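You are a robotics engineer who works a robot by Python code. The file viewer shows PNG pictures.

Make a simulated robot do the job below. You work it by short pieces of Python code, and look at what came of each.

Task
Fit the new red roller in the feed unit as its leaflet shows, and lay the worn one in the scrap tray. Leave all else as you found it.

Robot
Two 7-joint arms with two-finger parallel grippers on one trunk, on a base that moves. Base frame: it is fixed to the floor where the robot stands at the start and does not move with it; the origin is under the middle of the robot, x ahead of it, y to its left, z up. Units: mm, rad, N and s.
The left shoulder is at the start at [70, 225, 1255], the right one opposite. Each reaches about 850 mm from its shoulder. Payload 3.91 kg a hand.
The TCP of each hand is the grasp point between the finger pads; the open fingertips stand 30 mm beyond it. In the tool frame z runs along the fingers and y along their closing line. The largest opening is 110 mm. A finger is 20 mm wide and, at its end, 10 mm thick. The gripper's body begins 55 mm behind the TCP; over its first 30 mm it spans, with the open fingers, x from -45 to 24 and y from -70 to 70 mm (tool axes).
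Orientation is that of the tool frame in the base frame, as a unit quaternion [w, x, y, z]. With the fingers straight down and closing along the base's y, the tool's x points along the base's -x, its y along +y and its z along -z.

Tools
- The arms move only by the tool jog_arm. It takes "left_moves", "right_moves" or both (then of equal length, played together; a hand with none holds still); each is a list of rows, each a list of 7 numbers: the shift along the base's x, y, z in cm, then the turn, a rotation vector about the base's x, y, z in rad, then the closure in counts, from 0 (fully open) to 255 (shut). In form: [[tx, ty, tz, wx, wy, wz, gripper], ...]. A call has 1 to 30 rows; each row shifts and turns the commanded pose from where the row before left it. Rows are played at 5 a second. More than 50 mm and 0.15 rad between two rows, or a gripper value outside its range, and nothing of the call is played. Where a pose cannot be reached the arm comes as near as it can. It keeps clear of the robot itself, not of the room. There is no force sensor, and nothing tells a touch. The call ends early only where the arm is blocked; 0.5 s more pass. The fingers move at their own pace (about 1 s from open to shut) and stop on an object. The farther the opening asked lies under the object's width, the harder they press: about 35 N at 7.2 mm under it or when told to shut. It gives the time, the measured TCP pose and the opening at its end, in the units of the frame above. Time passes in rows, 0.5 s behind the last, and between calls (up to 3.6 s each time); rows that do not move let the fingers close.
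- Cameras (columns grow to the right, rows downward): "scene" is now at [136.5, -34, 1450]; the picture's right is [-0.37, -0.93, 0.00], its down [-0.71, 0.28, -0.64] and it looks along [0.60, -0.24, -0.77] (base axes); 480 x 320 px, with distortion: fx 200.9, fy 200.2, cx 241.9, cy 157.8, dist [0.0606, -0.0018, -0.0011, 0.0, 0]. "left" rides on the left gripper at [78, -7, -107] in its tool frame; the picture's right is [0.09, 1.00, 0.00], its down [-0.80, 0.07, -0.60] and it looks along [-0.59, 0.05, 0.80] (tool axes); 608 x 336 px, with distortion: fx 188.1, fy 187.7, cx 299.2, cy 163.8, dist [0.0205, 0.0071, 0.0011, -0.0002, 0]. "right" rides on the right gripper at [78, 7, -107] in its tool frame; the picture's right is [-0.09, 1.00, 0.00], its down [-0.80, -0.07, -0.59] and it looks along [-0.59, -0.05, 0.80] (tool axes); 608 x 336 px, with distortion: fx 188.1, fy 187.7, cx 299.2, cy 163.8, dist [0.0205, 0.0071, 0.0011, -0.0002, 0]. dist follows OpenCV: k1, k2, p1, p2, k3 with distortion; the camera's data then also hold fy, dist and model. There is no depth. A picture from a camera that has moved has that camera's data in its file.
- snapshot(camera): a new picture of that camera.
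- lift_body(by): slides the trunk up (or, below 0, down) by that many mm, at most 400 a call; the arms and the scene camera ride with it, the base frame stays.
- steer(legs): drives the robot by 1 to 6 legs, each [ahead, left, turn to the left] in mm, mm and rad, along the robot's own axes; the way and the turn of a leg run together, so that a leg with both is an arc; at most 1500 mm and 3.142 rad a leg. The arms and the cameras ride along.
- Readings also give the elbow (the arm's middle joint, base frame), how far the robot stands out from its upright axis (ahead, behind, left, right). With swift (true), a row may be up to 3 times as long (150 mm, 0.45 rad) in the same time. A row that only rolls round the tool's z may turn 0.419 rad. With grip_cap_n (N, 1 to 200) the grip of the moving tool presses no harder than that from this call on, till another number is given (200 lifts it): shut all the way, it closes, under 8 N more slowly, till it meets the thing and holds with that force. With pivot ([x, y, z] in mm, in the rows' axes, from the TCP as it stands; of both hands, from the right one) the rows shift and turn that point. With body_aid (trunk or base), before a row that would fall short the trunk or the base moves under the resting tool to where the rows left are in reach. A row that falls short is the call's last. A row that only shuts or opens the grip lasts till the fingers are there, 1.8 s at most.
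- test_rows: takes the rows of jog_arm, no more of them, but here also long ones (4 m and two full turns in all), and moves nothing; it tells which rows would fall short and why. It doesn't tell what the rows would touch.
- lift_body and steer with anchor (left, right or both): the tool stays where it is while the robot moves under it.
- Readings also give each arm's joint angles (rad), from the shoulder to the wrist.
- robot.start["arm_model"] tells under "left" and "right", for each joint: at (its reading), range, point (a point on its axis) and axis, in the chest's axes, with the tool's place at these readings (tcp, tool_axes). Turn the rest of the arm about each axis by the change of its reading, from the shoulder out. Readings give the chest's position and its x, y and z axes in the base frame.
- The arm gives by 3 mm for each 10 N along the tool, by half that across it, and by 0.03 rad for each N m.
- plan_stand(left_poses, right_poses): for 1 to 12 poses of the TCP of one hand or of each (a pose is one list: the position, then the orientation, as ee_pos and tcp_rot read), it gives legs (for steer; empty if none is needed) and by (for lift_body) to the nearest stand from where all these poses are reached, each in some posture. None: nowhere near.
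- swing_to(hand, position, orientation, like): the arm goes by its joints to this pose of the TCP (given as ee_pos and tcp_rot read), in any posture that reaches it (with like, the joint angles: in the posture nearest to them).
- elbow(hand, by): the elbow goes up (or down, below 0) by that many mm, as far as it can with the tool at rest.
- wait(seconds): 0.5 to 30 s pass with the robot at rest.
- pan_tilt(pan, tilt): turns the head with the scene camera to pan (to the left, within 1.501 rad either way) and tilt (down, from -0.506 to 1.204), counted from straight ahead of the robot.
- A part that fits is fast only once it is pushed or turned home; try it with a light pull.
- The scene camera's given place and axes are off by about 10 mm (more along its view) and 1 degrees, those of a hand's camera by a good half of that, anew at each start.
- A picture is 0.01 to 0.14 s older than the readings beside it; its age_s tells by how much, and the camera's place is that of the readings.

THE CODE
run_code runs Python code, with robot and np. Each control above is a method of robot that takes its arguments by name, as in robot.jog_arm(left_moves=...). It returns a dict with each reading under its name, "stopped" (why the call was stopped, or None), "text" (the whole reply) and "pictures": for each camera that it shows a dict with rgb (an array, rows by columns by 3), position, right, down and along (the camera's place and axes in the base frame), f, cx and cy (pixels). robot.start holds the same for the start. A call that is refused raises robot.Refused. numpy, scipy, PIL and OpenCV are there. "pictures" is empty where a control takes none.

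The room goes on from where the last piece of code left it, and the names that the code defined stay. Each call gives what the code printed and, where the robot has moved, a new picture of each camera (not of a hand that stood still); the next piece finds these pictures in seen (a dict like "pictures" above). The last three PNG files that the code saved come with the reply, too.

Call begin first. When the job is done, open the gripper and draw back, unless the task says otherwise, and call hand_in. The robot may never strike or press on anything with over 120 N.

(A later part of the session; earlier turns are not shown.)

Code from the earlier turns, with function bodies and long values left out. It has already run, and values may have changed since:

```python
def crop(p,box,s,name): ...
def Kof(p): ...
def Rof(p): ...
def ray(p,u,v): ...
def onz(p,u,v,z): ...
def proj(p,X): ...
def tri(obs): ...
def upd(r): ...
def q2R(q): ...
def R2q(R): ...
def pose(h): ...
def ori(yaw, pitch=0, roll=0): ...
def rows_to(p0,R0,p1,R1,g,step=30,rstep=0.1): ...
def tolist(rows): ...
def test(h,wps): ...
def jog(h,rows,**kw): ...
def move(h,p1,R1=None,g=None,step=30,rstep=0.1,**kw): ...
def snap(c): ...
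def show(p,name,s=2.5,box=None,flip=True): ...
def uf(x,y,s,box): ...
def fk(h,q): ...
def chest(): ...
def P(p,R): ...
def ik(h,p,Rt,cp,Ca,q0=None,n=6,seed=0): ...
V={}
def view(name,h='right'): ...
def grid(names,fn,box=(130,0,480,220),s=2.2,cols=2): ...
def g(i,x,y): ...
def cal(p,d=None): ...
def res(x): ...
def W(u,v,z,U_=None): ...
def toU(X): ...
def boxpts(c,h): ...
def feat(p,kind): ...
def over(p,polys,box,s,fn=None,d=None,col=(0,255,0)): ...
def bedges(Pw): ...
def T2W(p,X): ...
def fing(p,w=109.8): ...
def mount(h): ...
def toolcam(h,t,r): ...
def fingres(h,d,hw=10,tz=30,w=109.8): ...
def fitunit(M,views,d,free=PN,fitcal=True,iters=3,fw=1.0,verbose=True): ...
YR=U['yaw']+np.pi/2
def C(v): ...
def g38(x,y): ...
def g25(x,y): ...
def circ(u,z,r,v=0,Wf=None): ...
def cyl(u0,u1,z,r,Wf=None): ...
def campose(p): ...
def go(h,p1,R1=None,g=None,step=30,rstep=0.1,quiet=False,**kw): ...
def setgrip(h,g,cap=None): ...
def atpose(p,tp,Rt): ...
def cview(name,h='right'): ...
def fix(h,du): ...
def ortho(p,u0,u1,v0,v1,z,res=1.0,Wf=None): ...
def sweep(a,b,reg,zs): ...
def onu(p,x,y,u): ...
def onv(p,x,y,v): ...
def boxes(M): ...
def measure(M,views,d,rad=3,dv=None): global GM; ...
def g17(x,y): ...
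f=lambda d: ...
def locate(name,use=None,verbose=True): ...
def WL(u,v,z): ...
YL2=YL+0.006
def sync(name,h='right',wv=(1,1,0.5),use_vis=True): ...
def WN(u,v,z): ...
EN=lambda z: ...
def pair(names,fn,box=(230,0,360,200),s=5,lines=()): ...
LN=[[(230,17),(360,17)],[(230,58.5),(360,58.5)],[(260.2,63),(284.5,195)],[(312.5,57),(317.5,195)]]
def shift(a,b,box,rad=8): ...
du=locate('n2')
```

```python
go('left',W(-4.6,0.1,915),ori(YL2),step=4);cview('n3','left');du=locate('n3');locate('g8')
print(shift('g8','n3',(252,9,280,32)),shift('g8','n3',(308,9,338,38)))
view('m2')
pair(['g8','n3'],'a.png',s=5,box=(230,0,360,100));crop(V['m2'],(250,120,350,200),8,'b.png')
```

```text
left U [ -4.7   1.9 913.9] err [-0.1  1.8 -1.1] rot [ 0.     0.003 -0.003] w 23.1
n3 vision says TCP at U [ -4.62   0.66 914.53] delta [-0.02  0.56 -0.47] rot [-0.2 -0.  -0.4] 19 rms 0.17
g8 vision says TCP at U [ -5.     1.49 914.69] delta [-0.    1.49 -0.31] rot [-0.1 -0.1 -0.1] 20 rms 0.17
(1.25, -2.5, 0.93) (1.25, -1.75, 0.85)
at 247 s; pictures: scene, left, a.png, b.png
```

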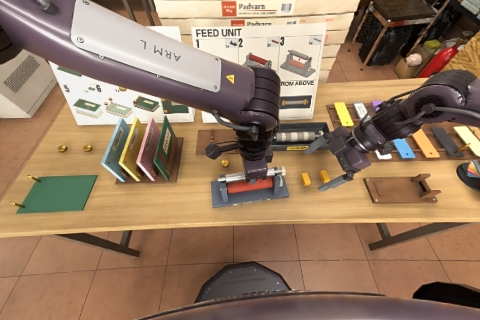

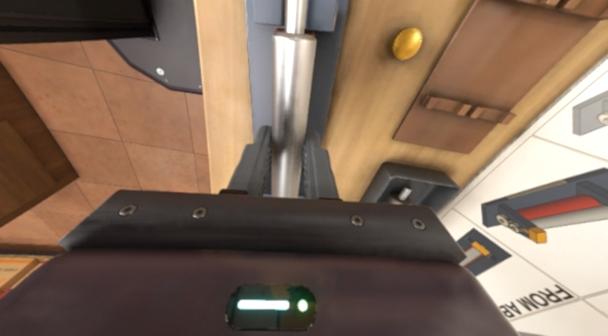

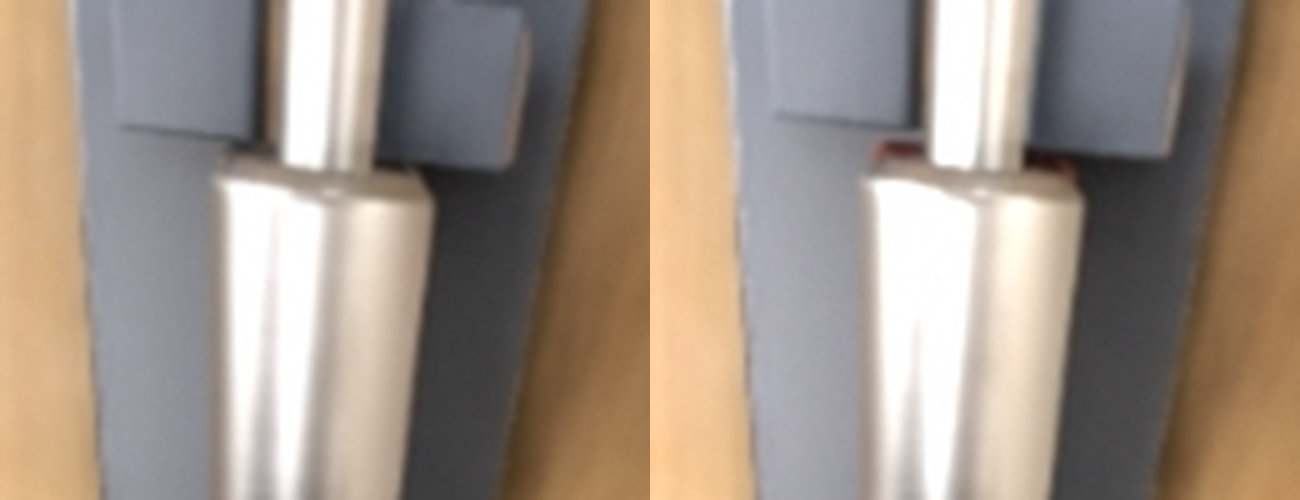

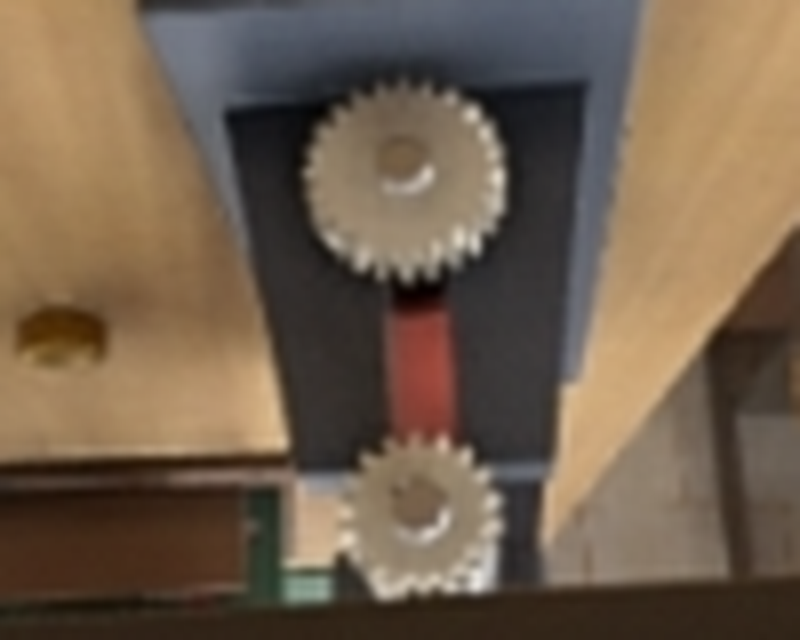

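```python
for n,ref,z in(('n4','g7',901),('n5','g6',893),('n6','g5',887)):
    go('left',W(-4.0,0.0,z),ori(YL2),step=1.5);cview(n,'left');du=locate(n)
    print(shift(ref,n,(250,9,280,32)),shift(ref,n,(308,9,342,40)),'roller',shift(ref,n,(272,32,318,50)));view(n+'r')
pair(['g7','n4','g5','n6'],'a.png',s=3,box=(230,0,360,100));pair(['n4r','n5r','n6r'],'b.png',box=(270,120,335,200),s=8)
```

```text
left U [ -4.1  -0.1 901.6] err [-0.1 -0.1  0.6] rot [ 0.     0.003 -0.003] w 23.1
n4 vision says TCP at U [ -3.98   0.19 901.67] delta [0.02 0.19 0.67] rot [ 0.1 -0.   0.1] 20 rms 0.18
(0.0, -0.25, 0.98) (0.0, -0.25, 0.98) roller (-0.25, -0.25, 0.98)
left U [ -4.2   1.2 893.5] err [-0.2  1.2  0.5] rot [ 0.     0.003 -0.003] w 23.1
n5 vision says TCP at U [ -4.04   0.18 893.59] delta [-0.04  0.18  0.59] rot [-0. -0. -0.] 20 rms 0.14
(0.0, 1.5, 0.98) (-0.5, 1.0, 0.96) roller (-0.25, 0.0, 0.93)
left U [ -3.6   0.4 887.5] err [0.4 0.4 0.5] rot [ 0.     0.003 -0.003] w 23.1
n6 vision says TCP at U [ -4.05   0.18 888.2 ] delta [-0.05  0.18  1.2 ] rot [ 0.1 -0.  -1. ] 17 rms 0.15
(0.25, -0.25, 0.97) (-0.75, -0.5, 0.98) roller (-0.25, -0.25, 0.98)
at 253 s; pictures: scene, left, a.png, b.png
```

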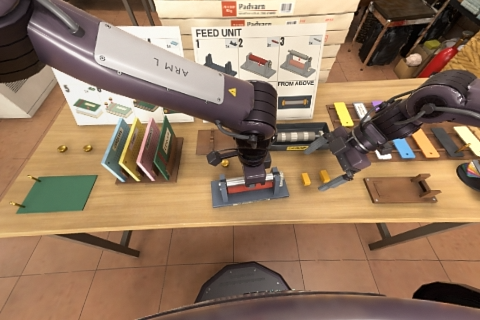

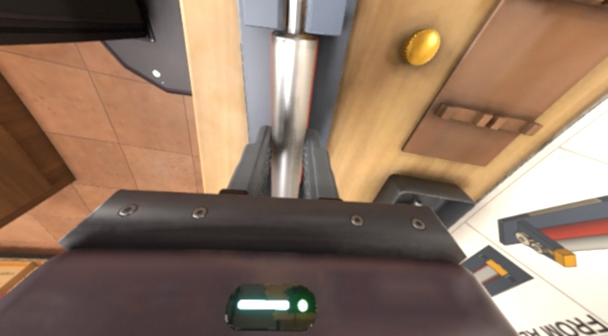

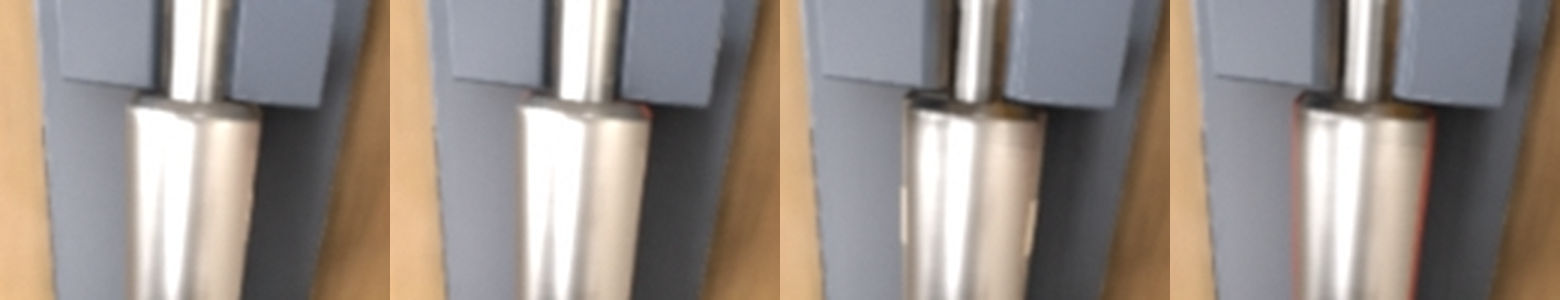

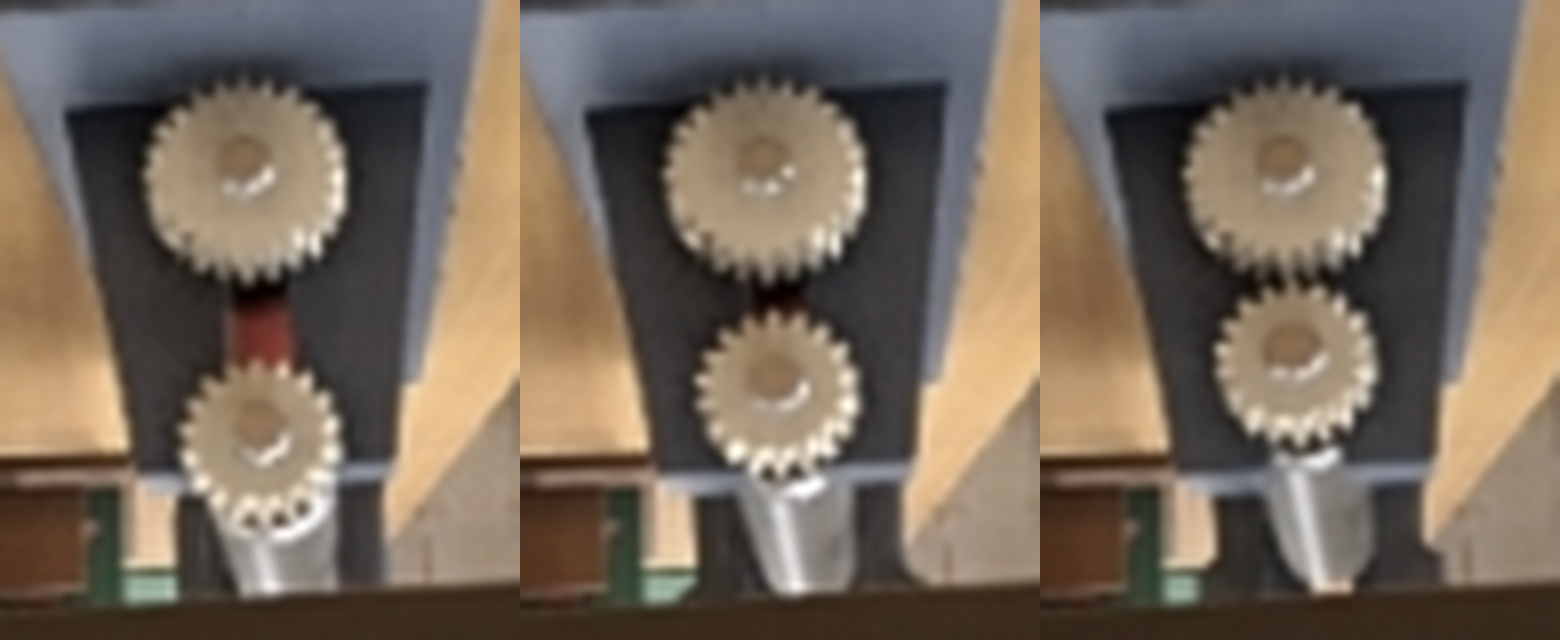

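```python
for n,ref,z in(('n7','g4',882.5),('n8','g4',880)):
    go('left',W(-4.0,0.0,z),ori(YL2),step=1.2);cview(n,'left');du=locate(n)
    print(shift(ref,n,(250,9,280,32)),shift(ref,n,(308,9,342,40)),'roller',shift(ref,n,(272,32,318,50)));view(n+'r')
go('left',W(-4.0,0.0,882),ori(YL2),step=1.2)
setgrip('left',125);cview('n9','left');view('n9r')
for nm in('n9r',):
    pass
pair(['g3','g4','n8','n9'],'a.png',s=3,box=(230,0,360,100));pair(['n7r','n8r','n9r'],'b.png',box=(270,120,335,200),s=8)
```

```text
left U [ -2.9   0.4 883.3] err [1.1 0.4 0.8] rot [ 0.     0.003 -0.003] w 23.1
n7 vision says TCP at U [ -4.06   0.14 883.71] delta [-0.06  0.14  1.21] rot [ 0.1 -0.  -0.1] 17 rms 0.13
(-0.25, 2.75, 0.96) (-0.75, 2.5, 0.95) roller (-0.25, 0.0, 0.67)
left U [ -2.8   0.1 884. ] err [1.2 0.1 4. ] rot [ 0.002  0.001 -0.004] w 23.1
n8 vision says TCP at U [ -4.08   0.15 882.55] delta [-0.08  0.15  2.55] rot [ 0.3 -0.  -0.8] 17 rms 0.14
(-0.25, 2.25, 0.96) (-0.5, 2.25, 0.96) roller (-0.25, 0.25, 0.7)
left U [ -2.8   0.1 884. ] err [1.2 0.1 2. ] rot [ 0.002  0.001 -0.004] w 23.1
left width 55.8 U [ -3.1   0.7 882.9] cmd [ -4.  -0. 882.]
at 256 s; pictures: scene, left, a.png, b.png
```

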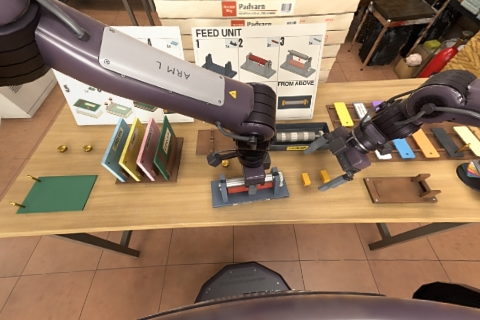

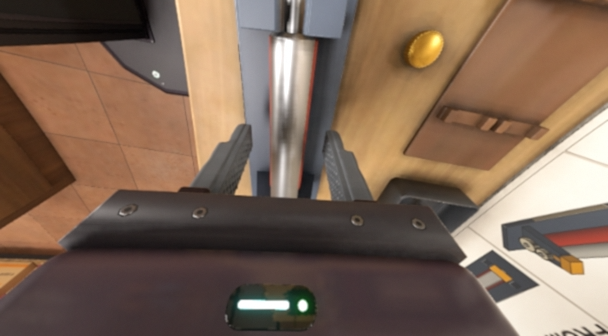

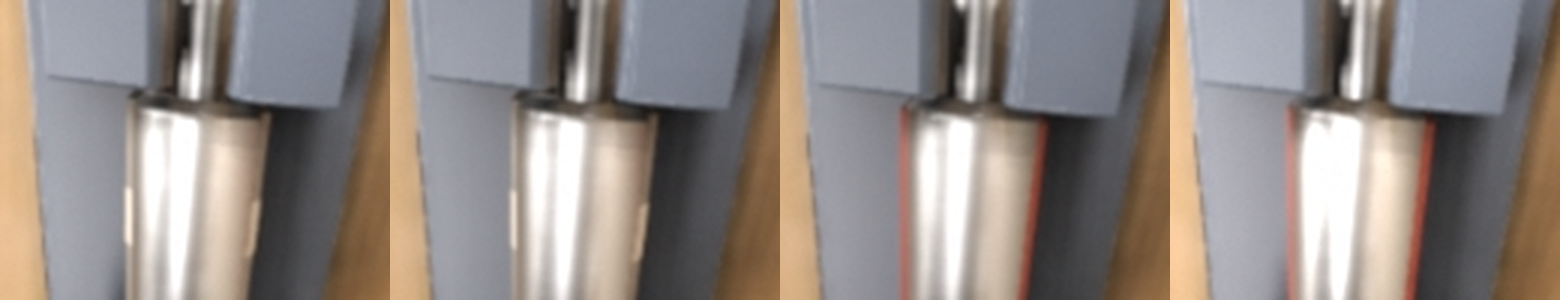

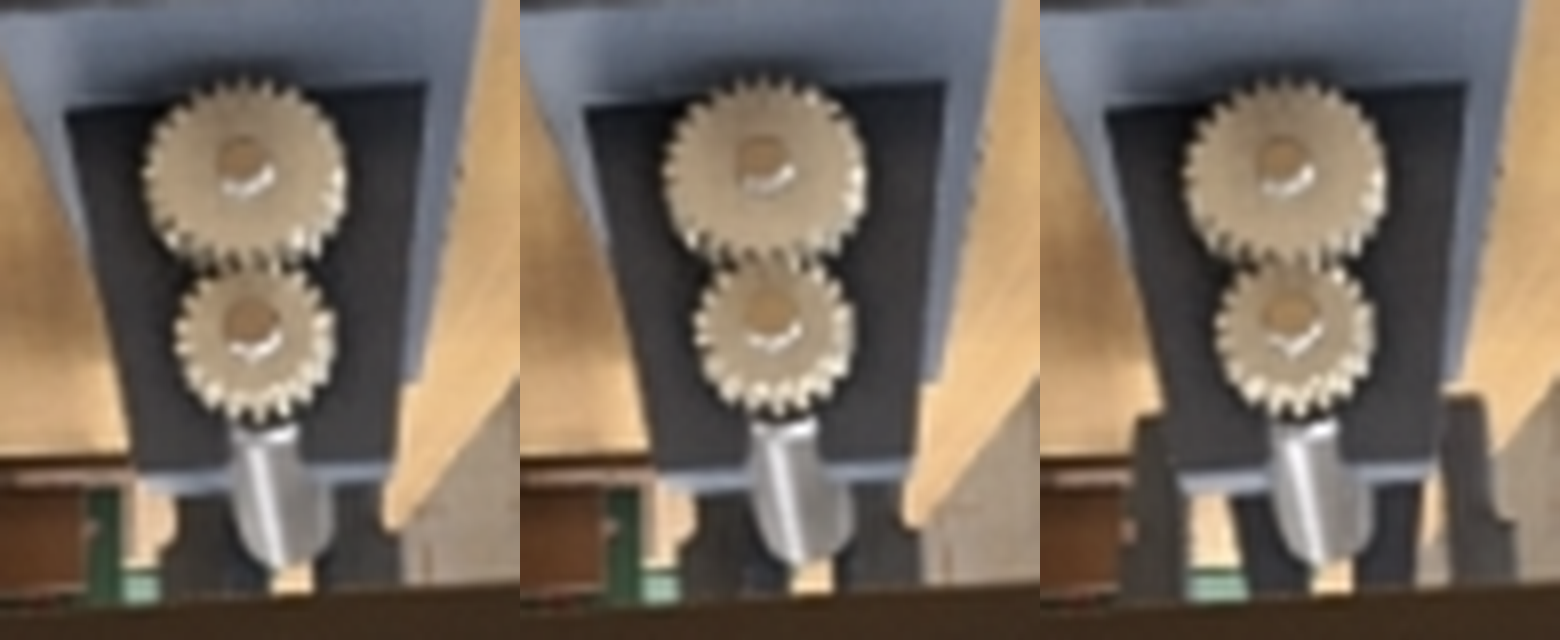

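```python
for x,y in[(1278-1040,157),(1292-1040,315)]: print(onu(C('n9r'),270+x/8-.5,120+y/8-.5,-95.5))
for x,y in[(368,375),(381,558)]: print('before',onu(C('r11'),260+x/9-.5,110+y/9-.5,-95.5))
go('left',W(-4,0,930),ori(YL2),step=10);cview('n10','left')
go('left',W(-4,0,1040),ori(YL2),step=25)
go('left',W(290,-50,1060),ori(YL2))
go('right',W(-200,0,930),ori(YR),g=110)
go('right',W(-175,0,880),ori(YR),step=15);cview('o0');sync('o0',use_vis=False)
go('right',W(-175,0,860),ori(YR),step=8);cview('o1')
pair(['g1','n10'],'a.png',s=5)
pair(['f3','o1'],'b.png',box=(240,90,350,180),s=7)
```

```text
[-95.5     1.564 832.914]
[-95.5     0.669 861.464]
before [-95.5     0.645 833.429]
before [-95.5     0.051 861.165]
left U [ -2.1  -0.8 928.9] err [ 1.9 -0.8 -1.1] rot [ 0.003  0.005 -0.003] w 55.8
left U [  -1.5    0.6 1041.1] err [2.5 0.6 1.1] rot [ 0.002  0.004 -0.003] w 55.8
left U [ 291.5  -50.9 1061.1] err [ 1.5 -0.9  1.1] rot [-0.002  0.006 -0.004] w 55.8
right U [-200.8    1.6  929.2] err [-0.8  1.6 -0.8] rot [0.    0.003 0.   ] w 63.1
right U [-177.    -0.6  880.8] err [-2.  -0.6  0.8] rot [0.    0.003 0.   ] w 63.1
readings off [-1.1 -0.4  0.3] applied [-0.8 -0.2  0.2]
right U [-175.6   -0.5  858.1] err [-0.6 -0.5 -1.9] rot [0.    0.003 0.   ] w 63.1
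at 267 s; pictures: scene, right, left, a.png, b.png
```

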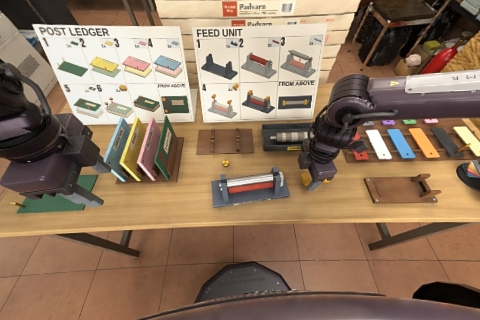

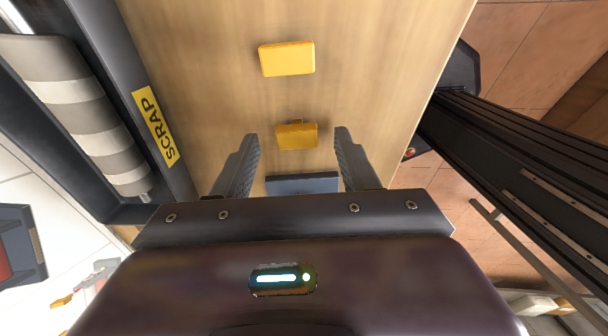

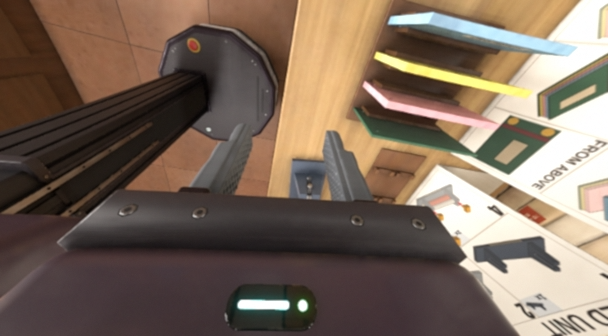

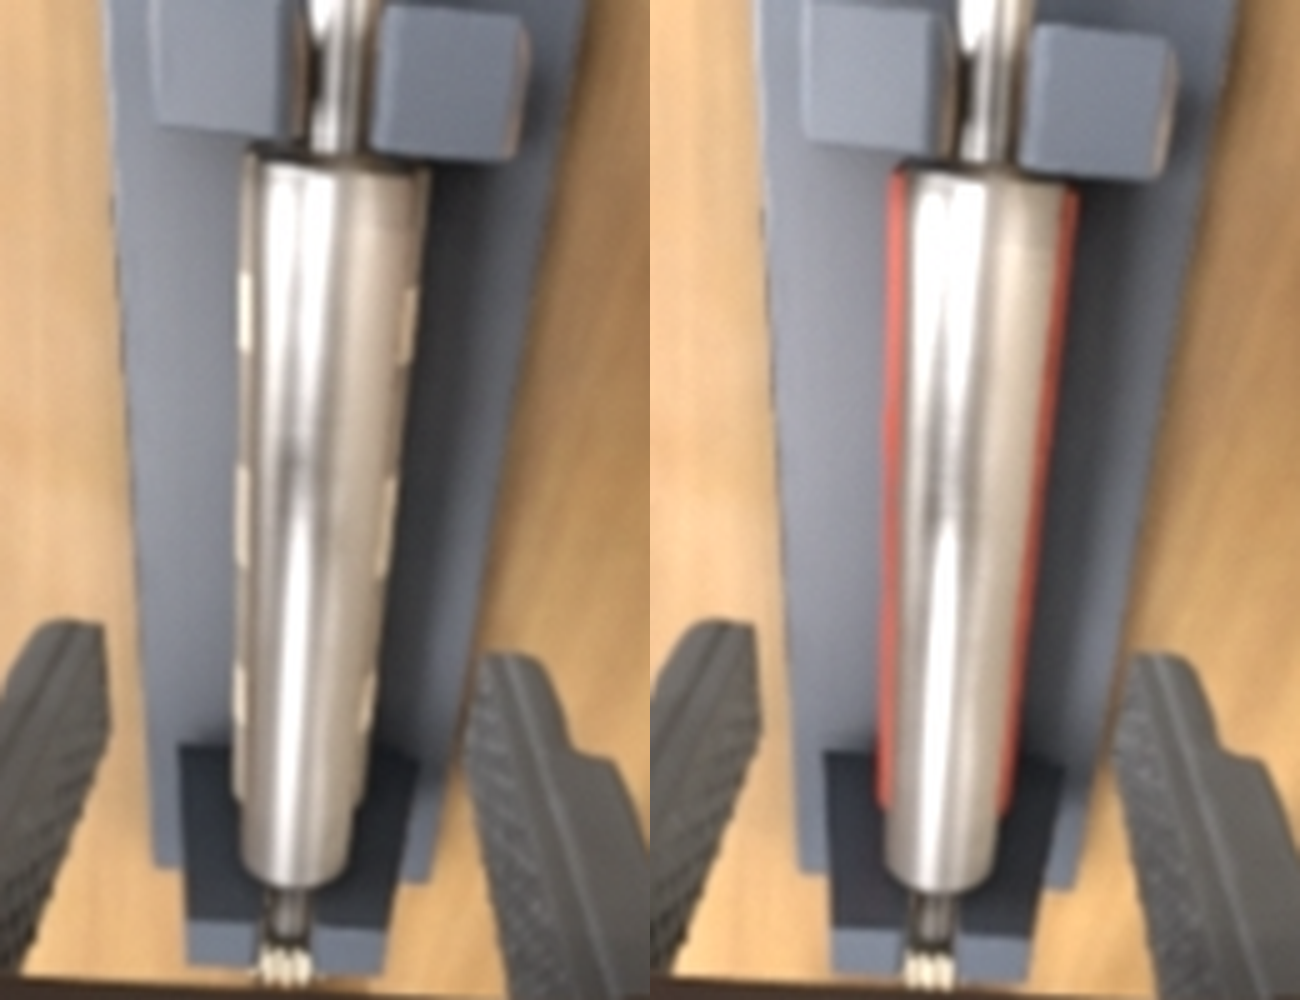

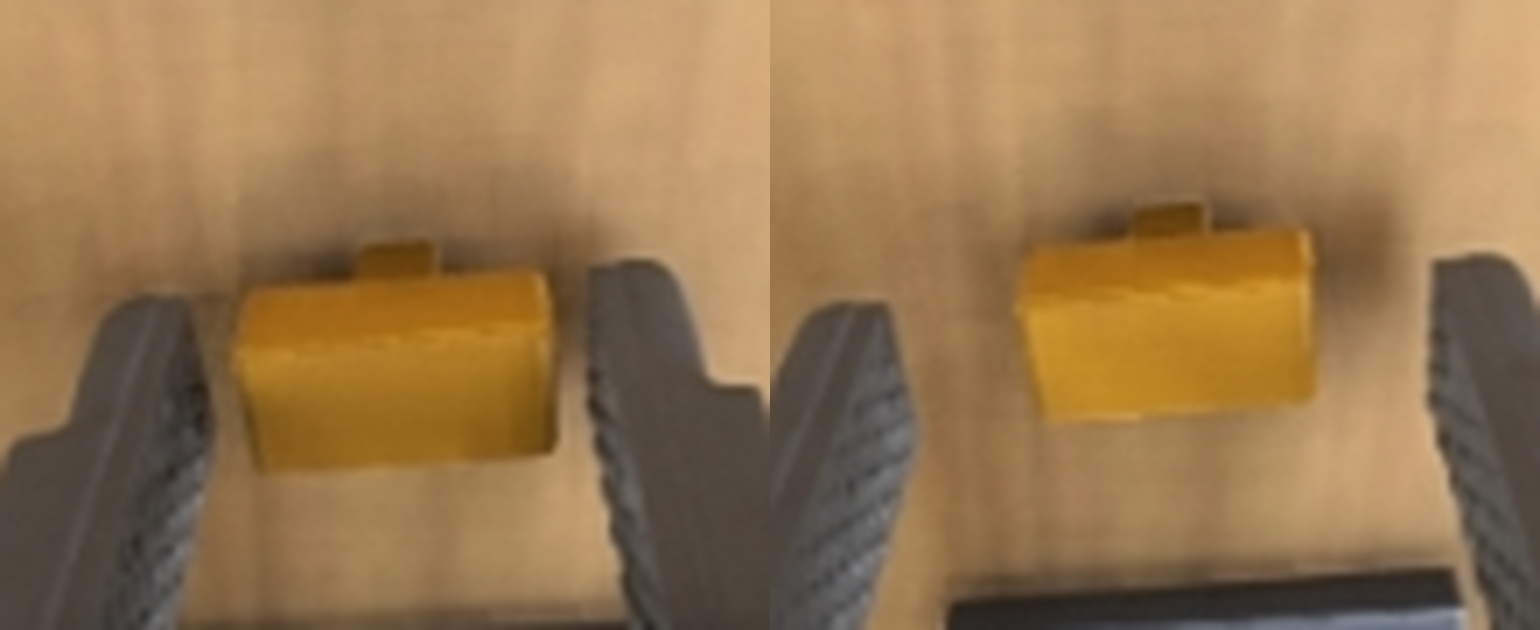

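```python
go('right',W(-175,0,849.5),ori(YR),step=4);cview('o2')
print(shift('f2','o2',(279,120,314,160)))
pair(['f2','o2'],'b.png',box=(240,90,350,180),s=7,lines=[[(296,90),(296,180)],[(240,156.5),(350,156.5)]])
```

```text
right U [-174.7    0.1  847.8] err [ 0.3  0.1 -1.7] rot [0.    0.003 0.   ] w 63.1
(2.25, -1.0, 0.5)
at 268 s; pictures: scene, right, b.png
```

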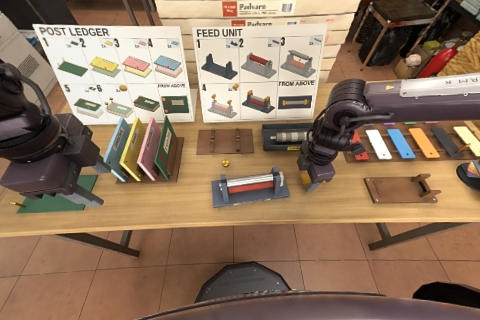

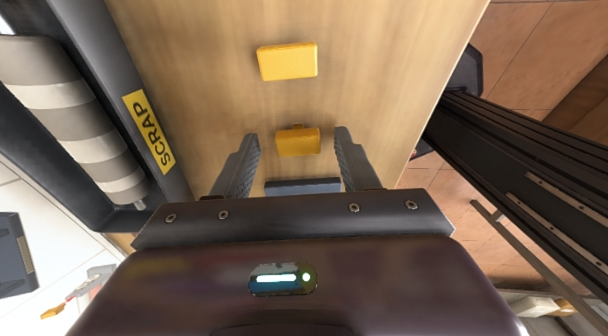

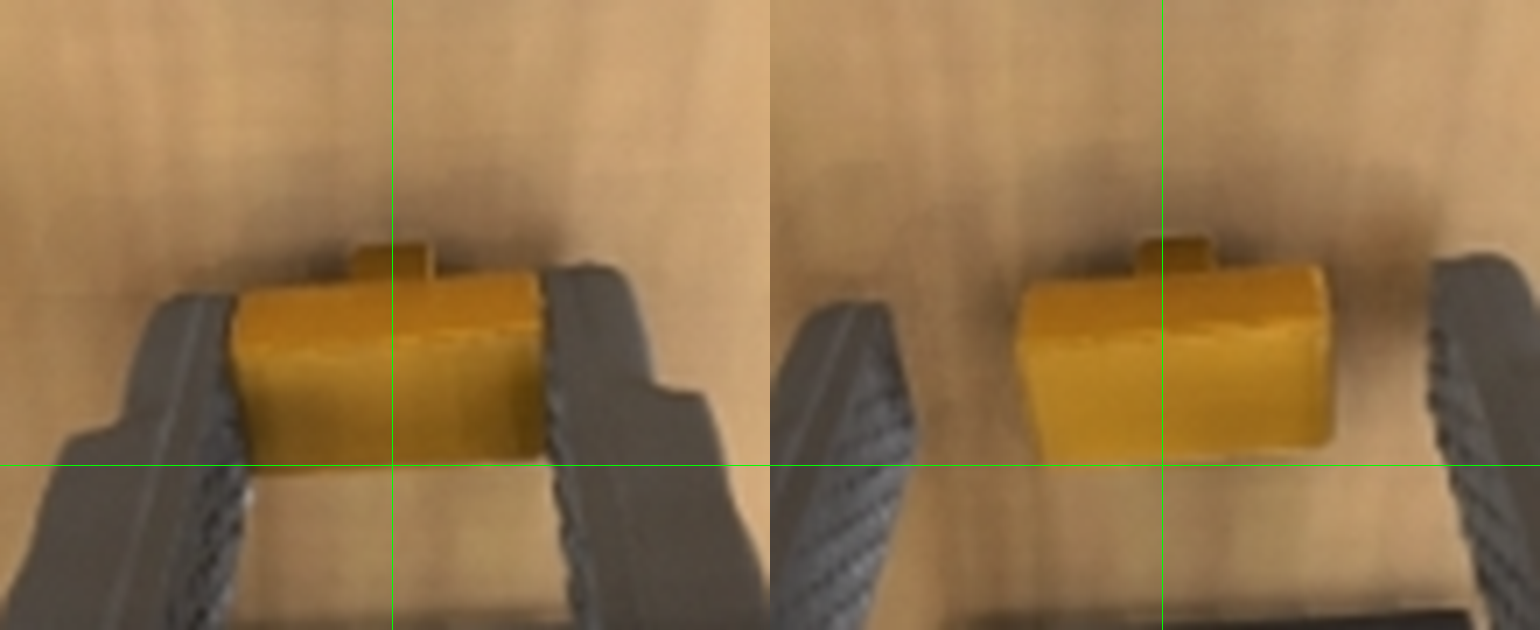

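```python
go('right',W(-175,-1.7,849.8),ori(YR),step=2,g=150)
setgrip('right',150);cview('o3');print(shift('f2','o3',(279,120,314,160)))
setgrip('right',255,cap=7)
setgrip('right',255,cap=200);cview('o4')
go('right',W(-175,-1.7,870),ori(YR),step=5);cview('o5')
pair(['f2','o3','o5'],'b.png',box=(255,100,335,170),s=6.5,lines=[[(296,90),(296,180)],[(240,156.5),(350,156.5)]])
```

```text
right U [-175.6   -0.2  848.7] err [-0.6  1.5 -1.1] rot [0.    0.003 0.002] w 44.9
right width 44.9 U [-175.5   -0.3  848.7] cmd [-175.    -1.7  849.8]
(0.5, -1.25, 0.84)
right width 35.4 U [-175.4   -0.5  849.2] cmd [-175.    -1.7  849.8]
right width 34.9 U [-175.1   -0.5  849.2] cmd [-175.    -1.7  849.8]
right U [-174.4   -1.5  868.8] err [ 0.6  0.2 -1.2] rot [-0.001  0.004  0.003] w 34.9
at 273 s; pictures: scene, right, b.png
```

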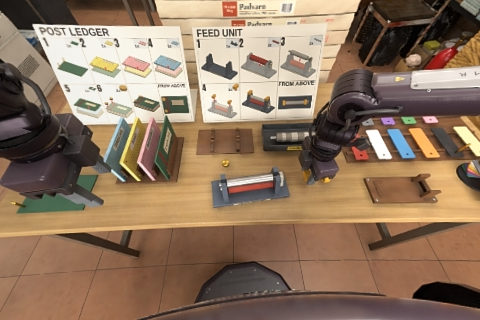

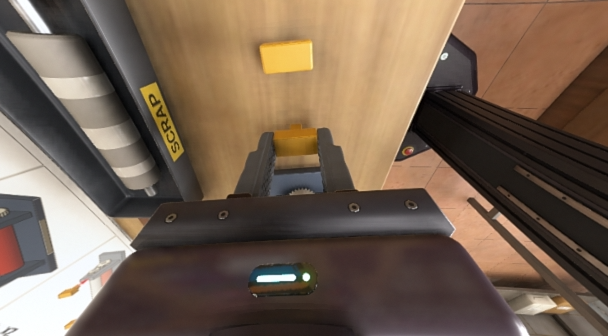

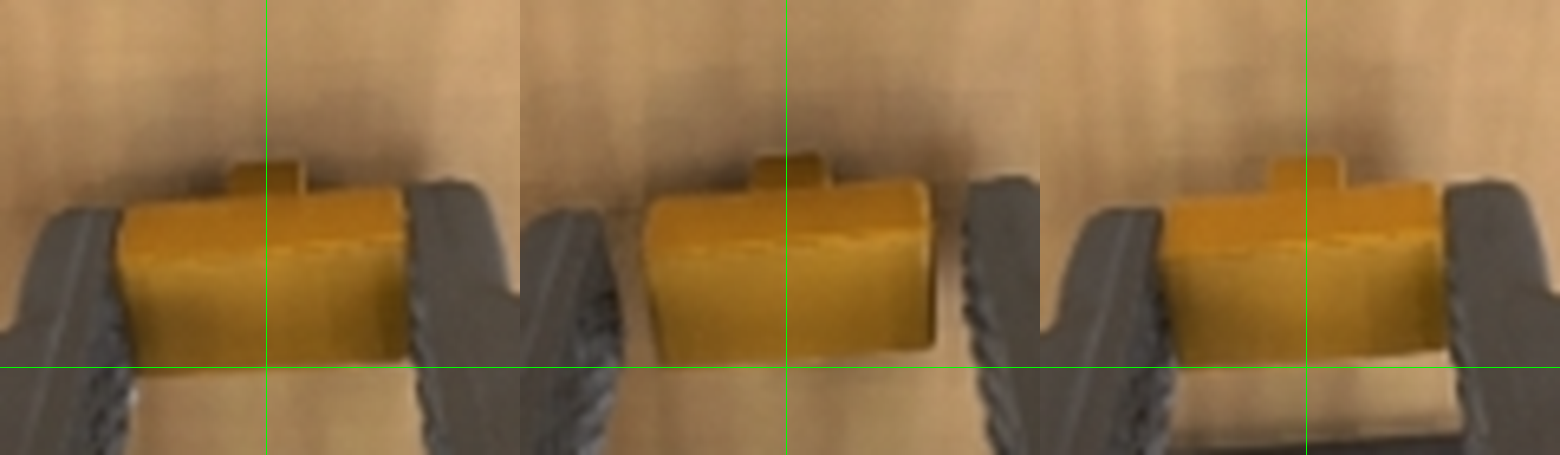

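```python
go('right',W(-175,0,975),ori(YR),step=20)
go('right',W(75,0.6,985),ori(YR));cview('p0');du=locate('p0');locate('e10')
go('right',W(75,0.6,945),ori(YR),step=10);cview('p1');du=locate('p1');locate('e9')
print(shift('e9','p1',(266,100,286,124)),shift('e9','p1',(302,98,328,121)))
pair(['e9','p1'],'b.png',box=(255,85,335,165),s=9.5)
```

```text
right U [-176.2    3.3  972.4] err [-1.2  3.3 -2.6] rot [-0.001  0.004  0.003] w 34.9
right U [ 76.5   2.2 983.7] err [ 1.5  1.6 -1.3] rot [-0.001  0.004  0.   ] w 34.9
p0 vision says TCP at U [ 76.21   2.86 984.36] delta [ 1.21  2.26 -0.64] rot [ 0.2 -0.4 -0.2] 36 rms 0.14
e10 vision says TCP at U [ 73.32   0.82 984.75] delta [-1.68  0.22 -0.25] rot [-0.3 -0.1  0.7] 37 rms 0.13
right U [ 76.7   3.5 942.9] err [ 1.7  2.9 -2.1] rot [-0.001  0.004  0.003] w 34.9
p1 vision says TCP at U [ 73.42   3.63 943.66] delta [-1.58  3.03 -1.34] rot [-0.1 -0.3 -0. ] 32 rms 0.31
e9 vision says TCP at U [ 71.64   0.67 944.73] delta [-3.36  0.07 -0.27] rot [-0.5  0.1 -0. ] 31 rms 0.31
(2.75, -0.5, 0.97) (3.0, -0.25, 0.96)
at 278 s; pictures: scene, right, b.png
```

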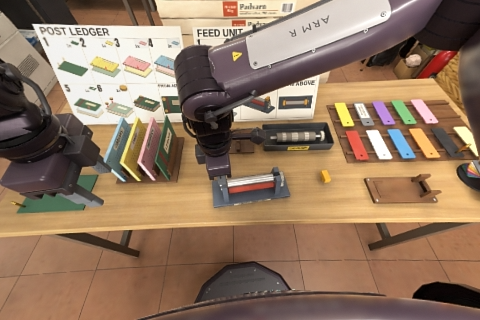

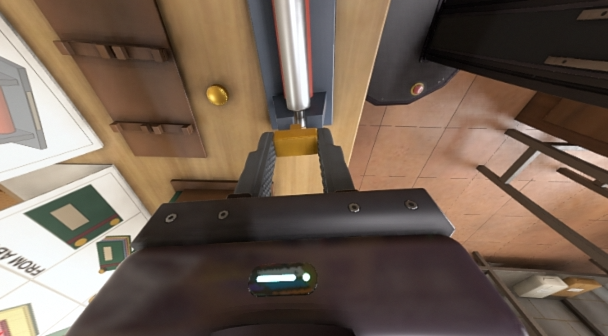

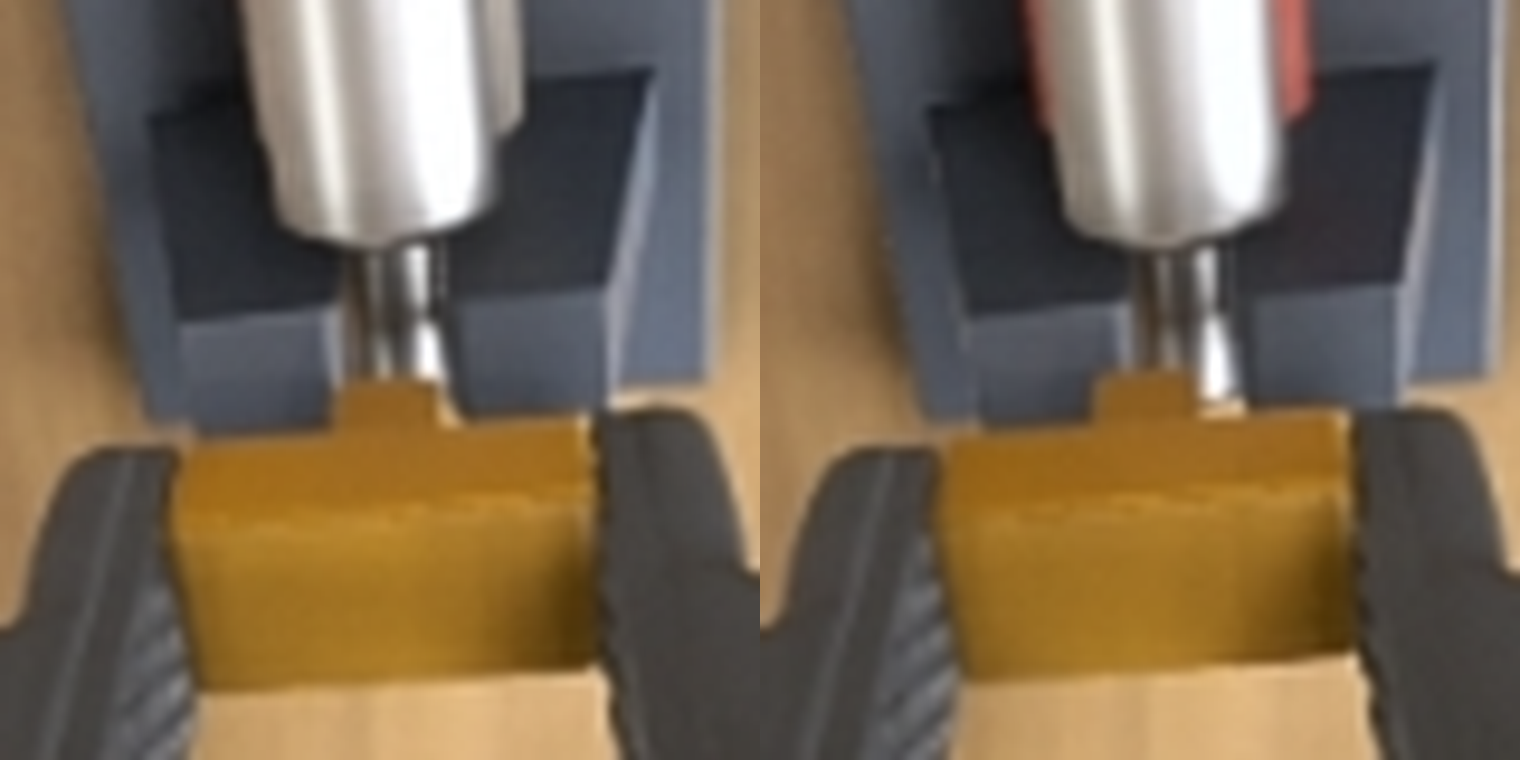

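```python
fix('right',np.array([0.9,2.8,-1.1]))
go('right',W(75,0.6,945),ori(YR),step=2);cview('p2');du=locate('p2')
print(shift('e9','p2',(266,100,286,124)),shift('e9','p2',(302,98,328,121)))
pair(['e9','p2'],'b.png',box=(255,85,335,165),s=9.5)
```

```text
right U [ 74.4  -0.2 944.4] err [-0.6 -0.8 -0.6] rot [-0.001  0.002  0.003] w 34.9
p2 vision says TCP at U [ 72.97  -0.21 944.89] delta [-2.03 -0.81 -0.11] rot [-0.3  0.2  0.4] 33 rms 0.28
(-0.75, 0.75, 0.98) (-0.75, 1.0, 0.97)
at 279 s; pictures: scene, right, b.png
```

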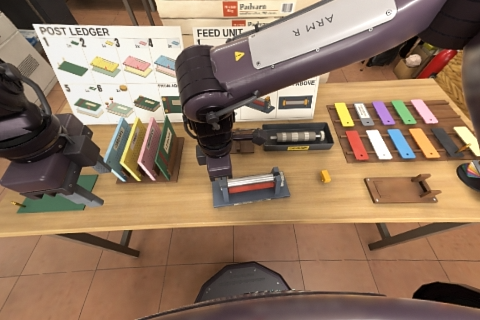

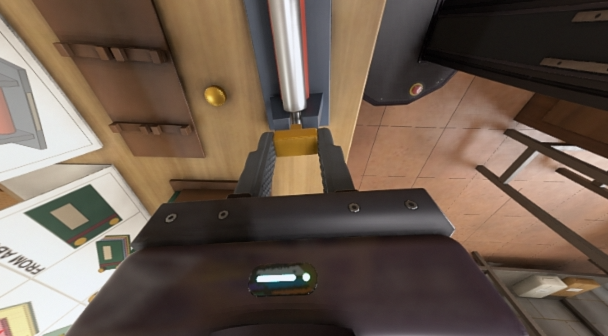

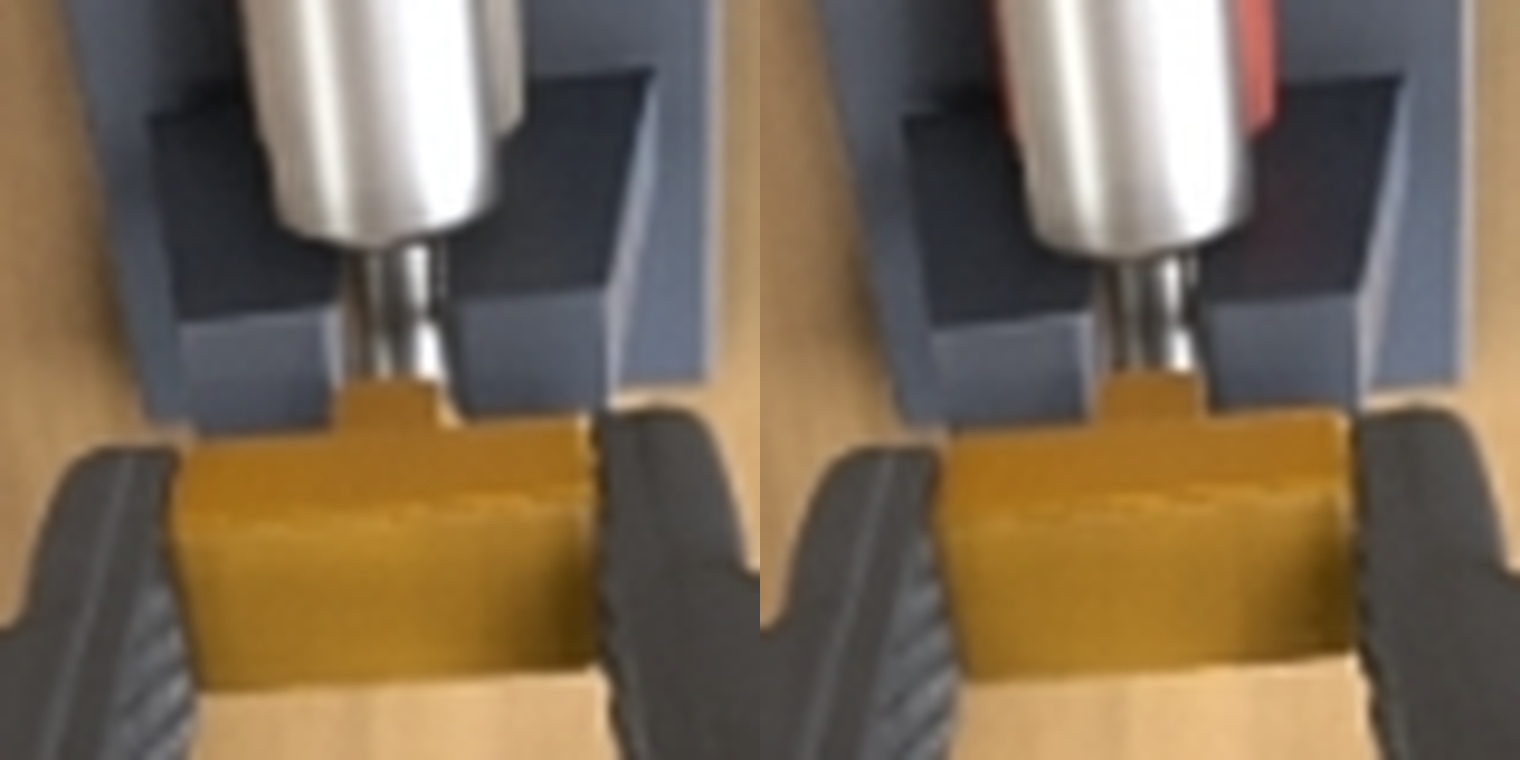

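```python
fix('right',np.array([-0.6,-0.4,0]))
for n,ref,z in(('p3','e8',937),('p4','e8',932),('p5','e7',928),('p6','e6',924)):
    go('right',W(75,0.6,z),ori(YR),step=1.5);cview(n);du=locate(n)
    print('cheek',shift(ref,n,(310,98,332,124)),shift(ref,n,(262,100,282,126)),'cap',shift('p2',n,(279,130,314,160)))
pair(['e8','p4','e6','p6'],'b.png',box=(255,85,335,165),s=4.8)
```

```text
right U [ 76.8  -0.7 937. ] err [ 1.8 -1.3  0. ] rot [-0.001  0.004  0.003] w 34.9
p3 vision says TCP at U [ 76.55  -0.63 937.2 ] delta [ 1.55 -1.23  0.2 ] rot [0.2 0.2 0.4] 29 rms 0.27
cheek (-1.75, -2.25, 0.96) (-0.75, -2.75, 0.94) cap (0.0, 0.0, 0.99)
right U [ 74.7  -0.2 932.2] err [-0.3 -0.8  0.2] rot [-0.001  0.004  0.003] w 34.9
p4 vision says TCP at U [ 79.    -0.17 932.9 ] delta [ 4.   -0.77  0.9 ] rot [ 0.5 -0.   0.5] 29 rms 0.29
cheek (-1.0, 0.0, 0.98) (-0.5, 0.0, 0.98) cap (0.0, 0.0, 0.99)
right U [ 75.1  -0.1 928.5] err [ 0.1 -0.7  0.5] rot [-0.001  0.002  0.003] w 34.9
p5 vision says TCP at U [ 78.97  -0.05 928.87] delta [ 3.97 -0.65  0.87] rot [ 0.4 -0.1  1. ] 23 rms 0.25
cheek (-1.0, -0.25, 0.97) (-0.75, -0.5, 0.98) cap (0.0, 0.0, 0.98)
right U [ 74.7   0.3 925. ] err [-0.3 -0.3  1. ] rot [-0.001  0.004  0.003] w 34.9
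p6 vision says TCP at U [ 79.89  -0.03 925.1 ] delta [ 4.89 -0.63  1.1 ] rot [ 0.5 -0.   0.3] 23 rms 0.18
cheek (-0.75, 0.25, 0.97) (-0.5, 0.5, 0.98) cap (0.25, 0.0, 0.98)
at 284 s; pictures: scene, right, b.png
```

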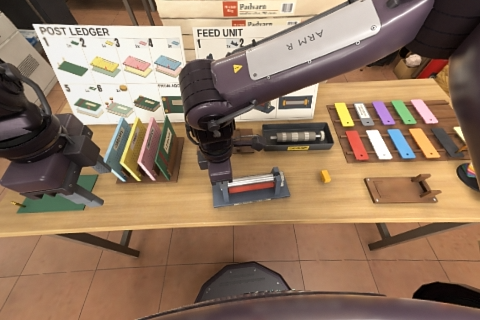

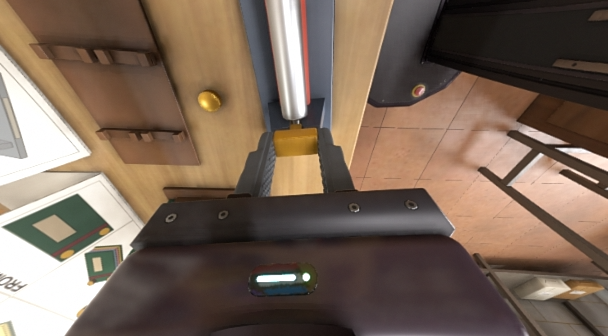

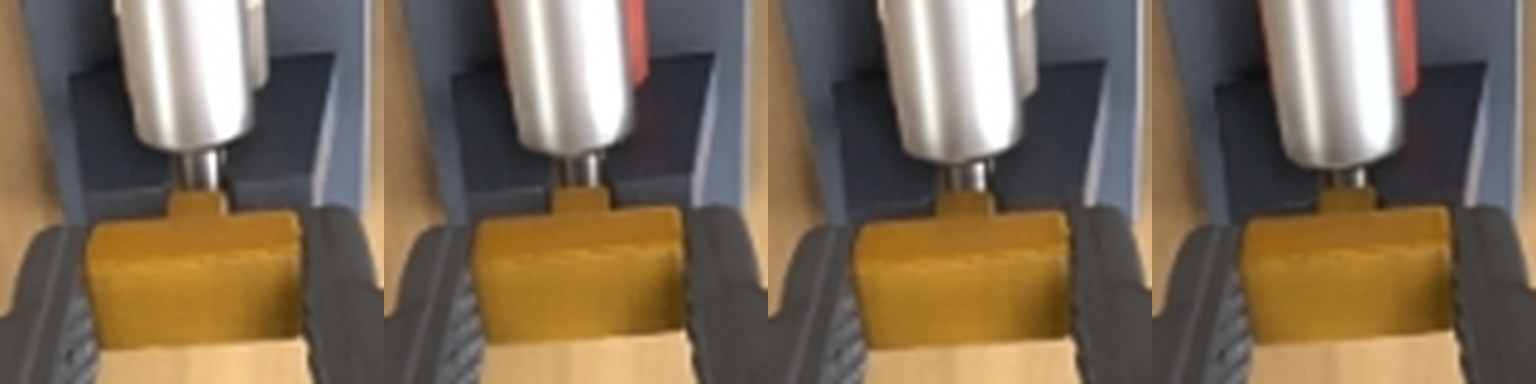

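```python
fix('right',np.array([0,-0.4,0.5]))
for n,ref,z in(('p7','e4',920),('p8','e4',917),('p9','e4',914),('p10','e4',911)):
    go('right',W(75,0.6,z),ori(YR),step=1.5,quiet=True);cview(n)
    print(z,'tcp',toU(V[n+'_raw']['tcp']).round(1),'cam',toU(campose(V[n+'_raw'])[0]).round(1),'cheek',shift(ref,n,(310,98,332,124)),shift(ref,n,(262,100,282,126)),'cap',shift('p2',n,(279,130,314,160)))
pair(['e4','p8','p9','p10'],'b.png',box=(255,85,335,165),s=4.8)
```

```text
920 tcp [ 74.6   0.2 919.1] cam [ 75.7  -0.7 921.6] cheek (-1.0, -1.5, 0.98) (0.25, -1.0, 0.99) cap (0.0, 0.0, 0.97)
917 tcp [ 73.3  -0.8 917.1] cam [ 74.7  -1.  918.5] cheek (-0.75, -0.25, 0.97) (0.0, 0.0, 0.99) cap (0.25, 0.0, 0.96)
914 tcp [ 73.3  -0.6 917.2] cam [ 74.7  -0.6 918.6] cheek (-0.5, -0.5, 0.97) (0.25, -0.25, 0.99) cap (0.25, 0.0, 0.96)
911 tcp [ 73.3  -0.6 917.2] cam [ 74.7  -0.6 918.6] cheek (-0.5, -0.5, 0.97) (0.25, -0.25, 0.99) cap (0.25, 0.0, 0.96)
at 287 s; pictures: scene, right, b.png
```

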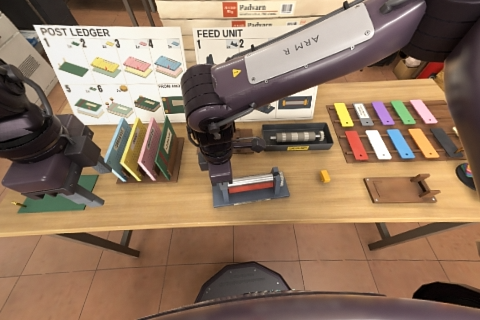

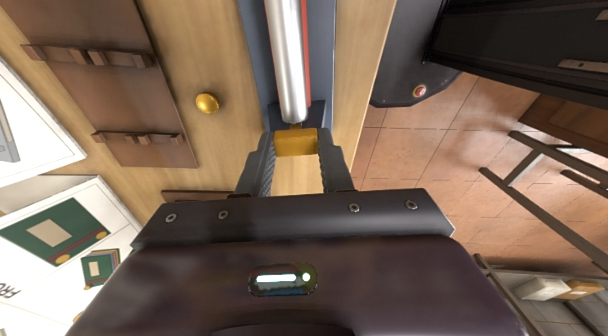

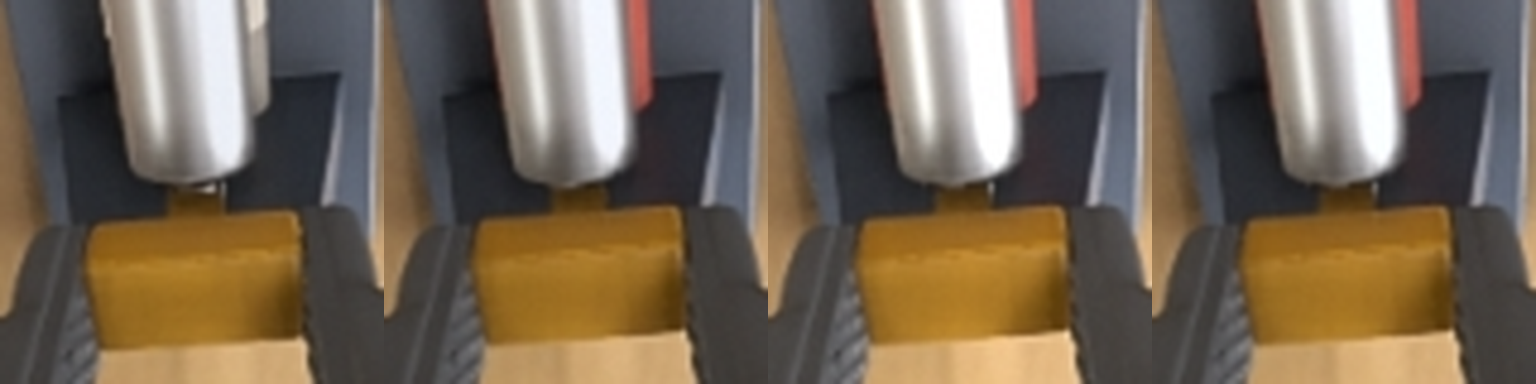

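```python
for n,ref,z in(('p11','p10',917.5),('p12','p10',920.5)):
    go('right',W(75,0.6,z),ori(YR),step=1.5,quiet=True);cview(n)
    print(z,'tcp',toU(V[n+'_raw']['tcp']).round(1),'cam',toU(campose(V[n+'_raw'])[0]).round(1),'cheek',shift(ref,n,(310,98,332,124)),shift(ref,n,(262,100,282,126)),'nut',shift(ref,n,(192,88,222,118)),'cradle',shift(ref,n,(85,35,165,75)),'cap',shift('p2',n,(279,130,314,160)))
print('first time, 4.2 mm pull',shift('e4','e5',(310,98,332,124)),shift('e4','e5',(192,88,222,118)),shift('e4','e5',(85,35,165,75)))
print('free 3mm',shift('p8','p7',(310,98,332,124)),shift('p8','p7',(192,88,222,118)),shift('p8','p7',(85,35,165,75)))
```

```text
917.5 tcp [ 73.3  -0.6 917.2] cam [ 74.7  -0.6 918.5] cheek (0.0, 0.0, 1.0) (0.0, 0.0, 1.0) nut (0.0, 0.0, 0.99) cradle (0.0, 0.0, 0.99) cap (0.25, 0.0, 0.96)
920.5 tcp [ 73.3  -0.6 917.2] cam [ 74.7  -0.6 918.5] cheek (0.0, 0.0, 0.99) (0.0, 0.25, 1.0) nut (0.0, 0.0, 0.98) cradle (-0.25, 0.0, 0.97) cap (0.25, 0.0, 0.96)
first time, 4.2 mm pull (0.0, 0.0, 1.0) (0.0, 0.0, 0.99) (-0.25, 0.0, 0.91)
free 3mm (-0.25, -1.25, 0.99) (0.75, -1.0, 0.97) (1.25, -1.0, 0.95)
at 289 s; pictures: scene
```

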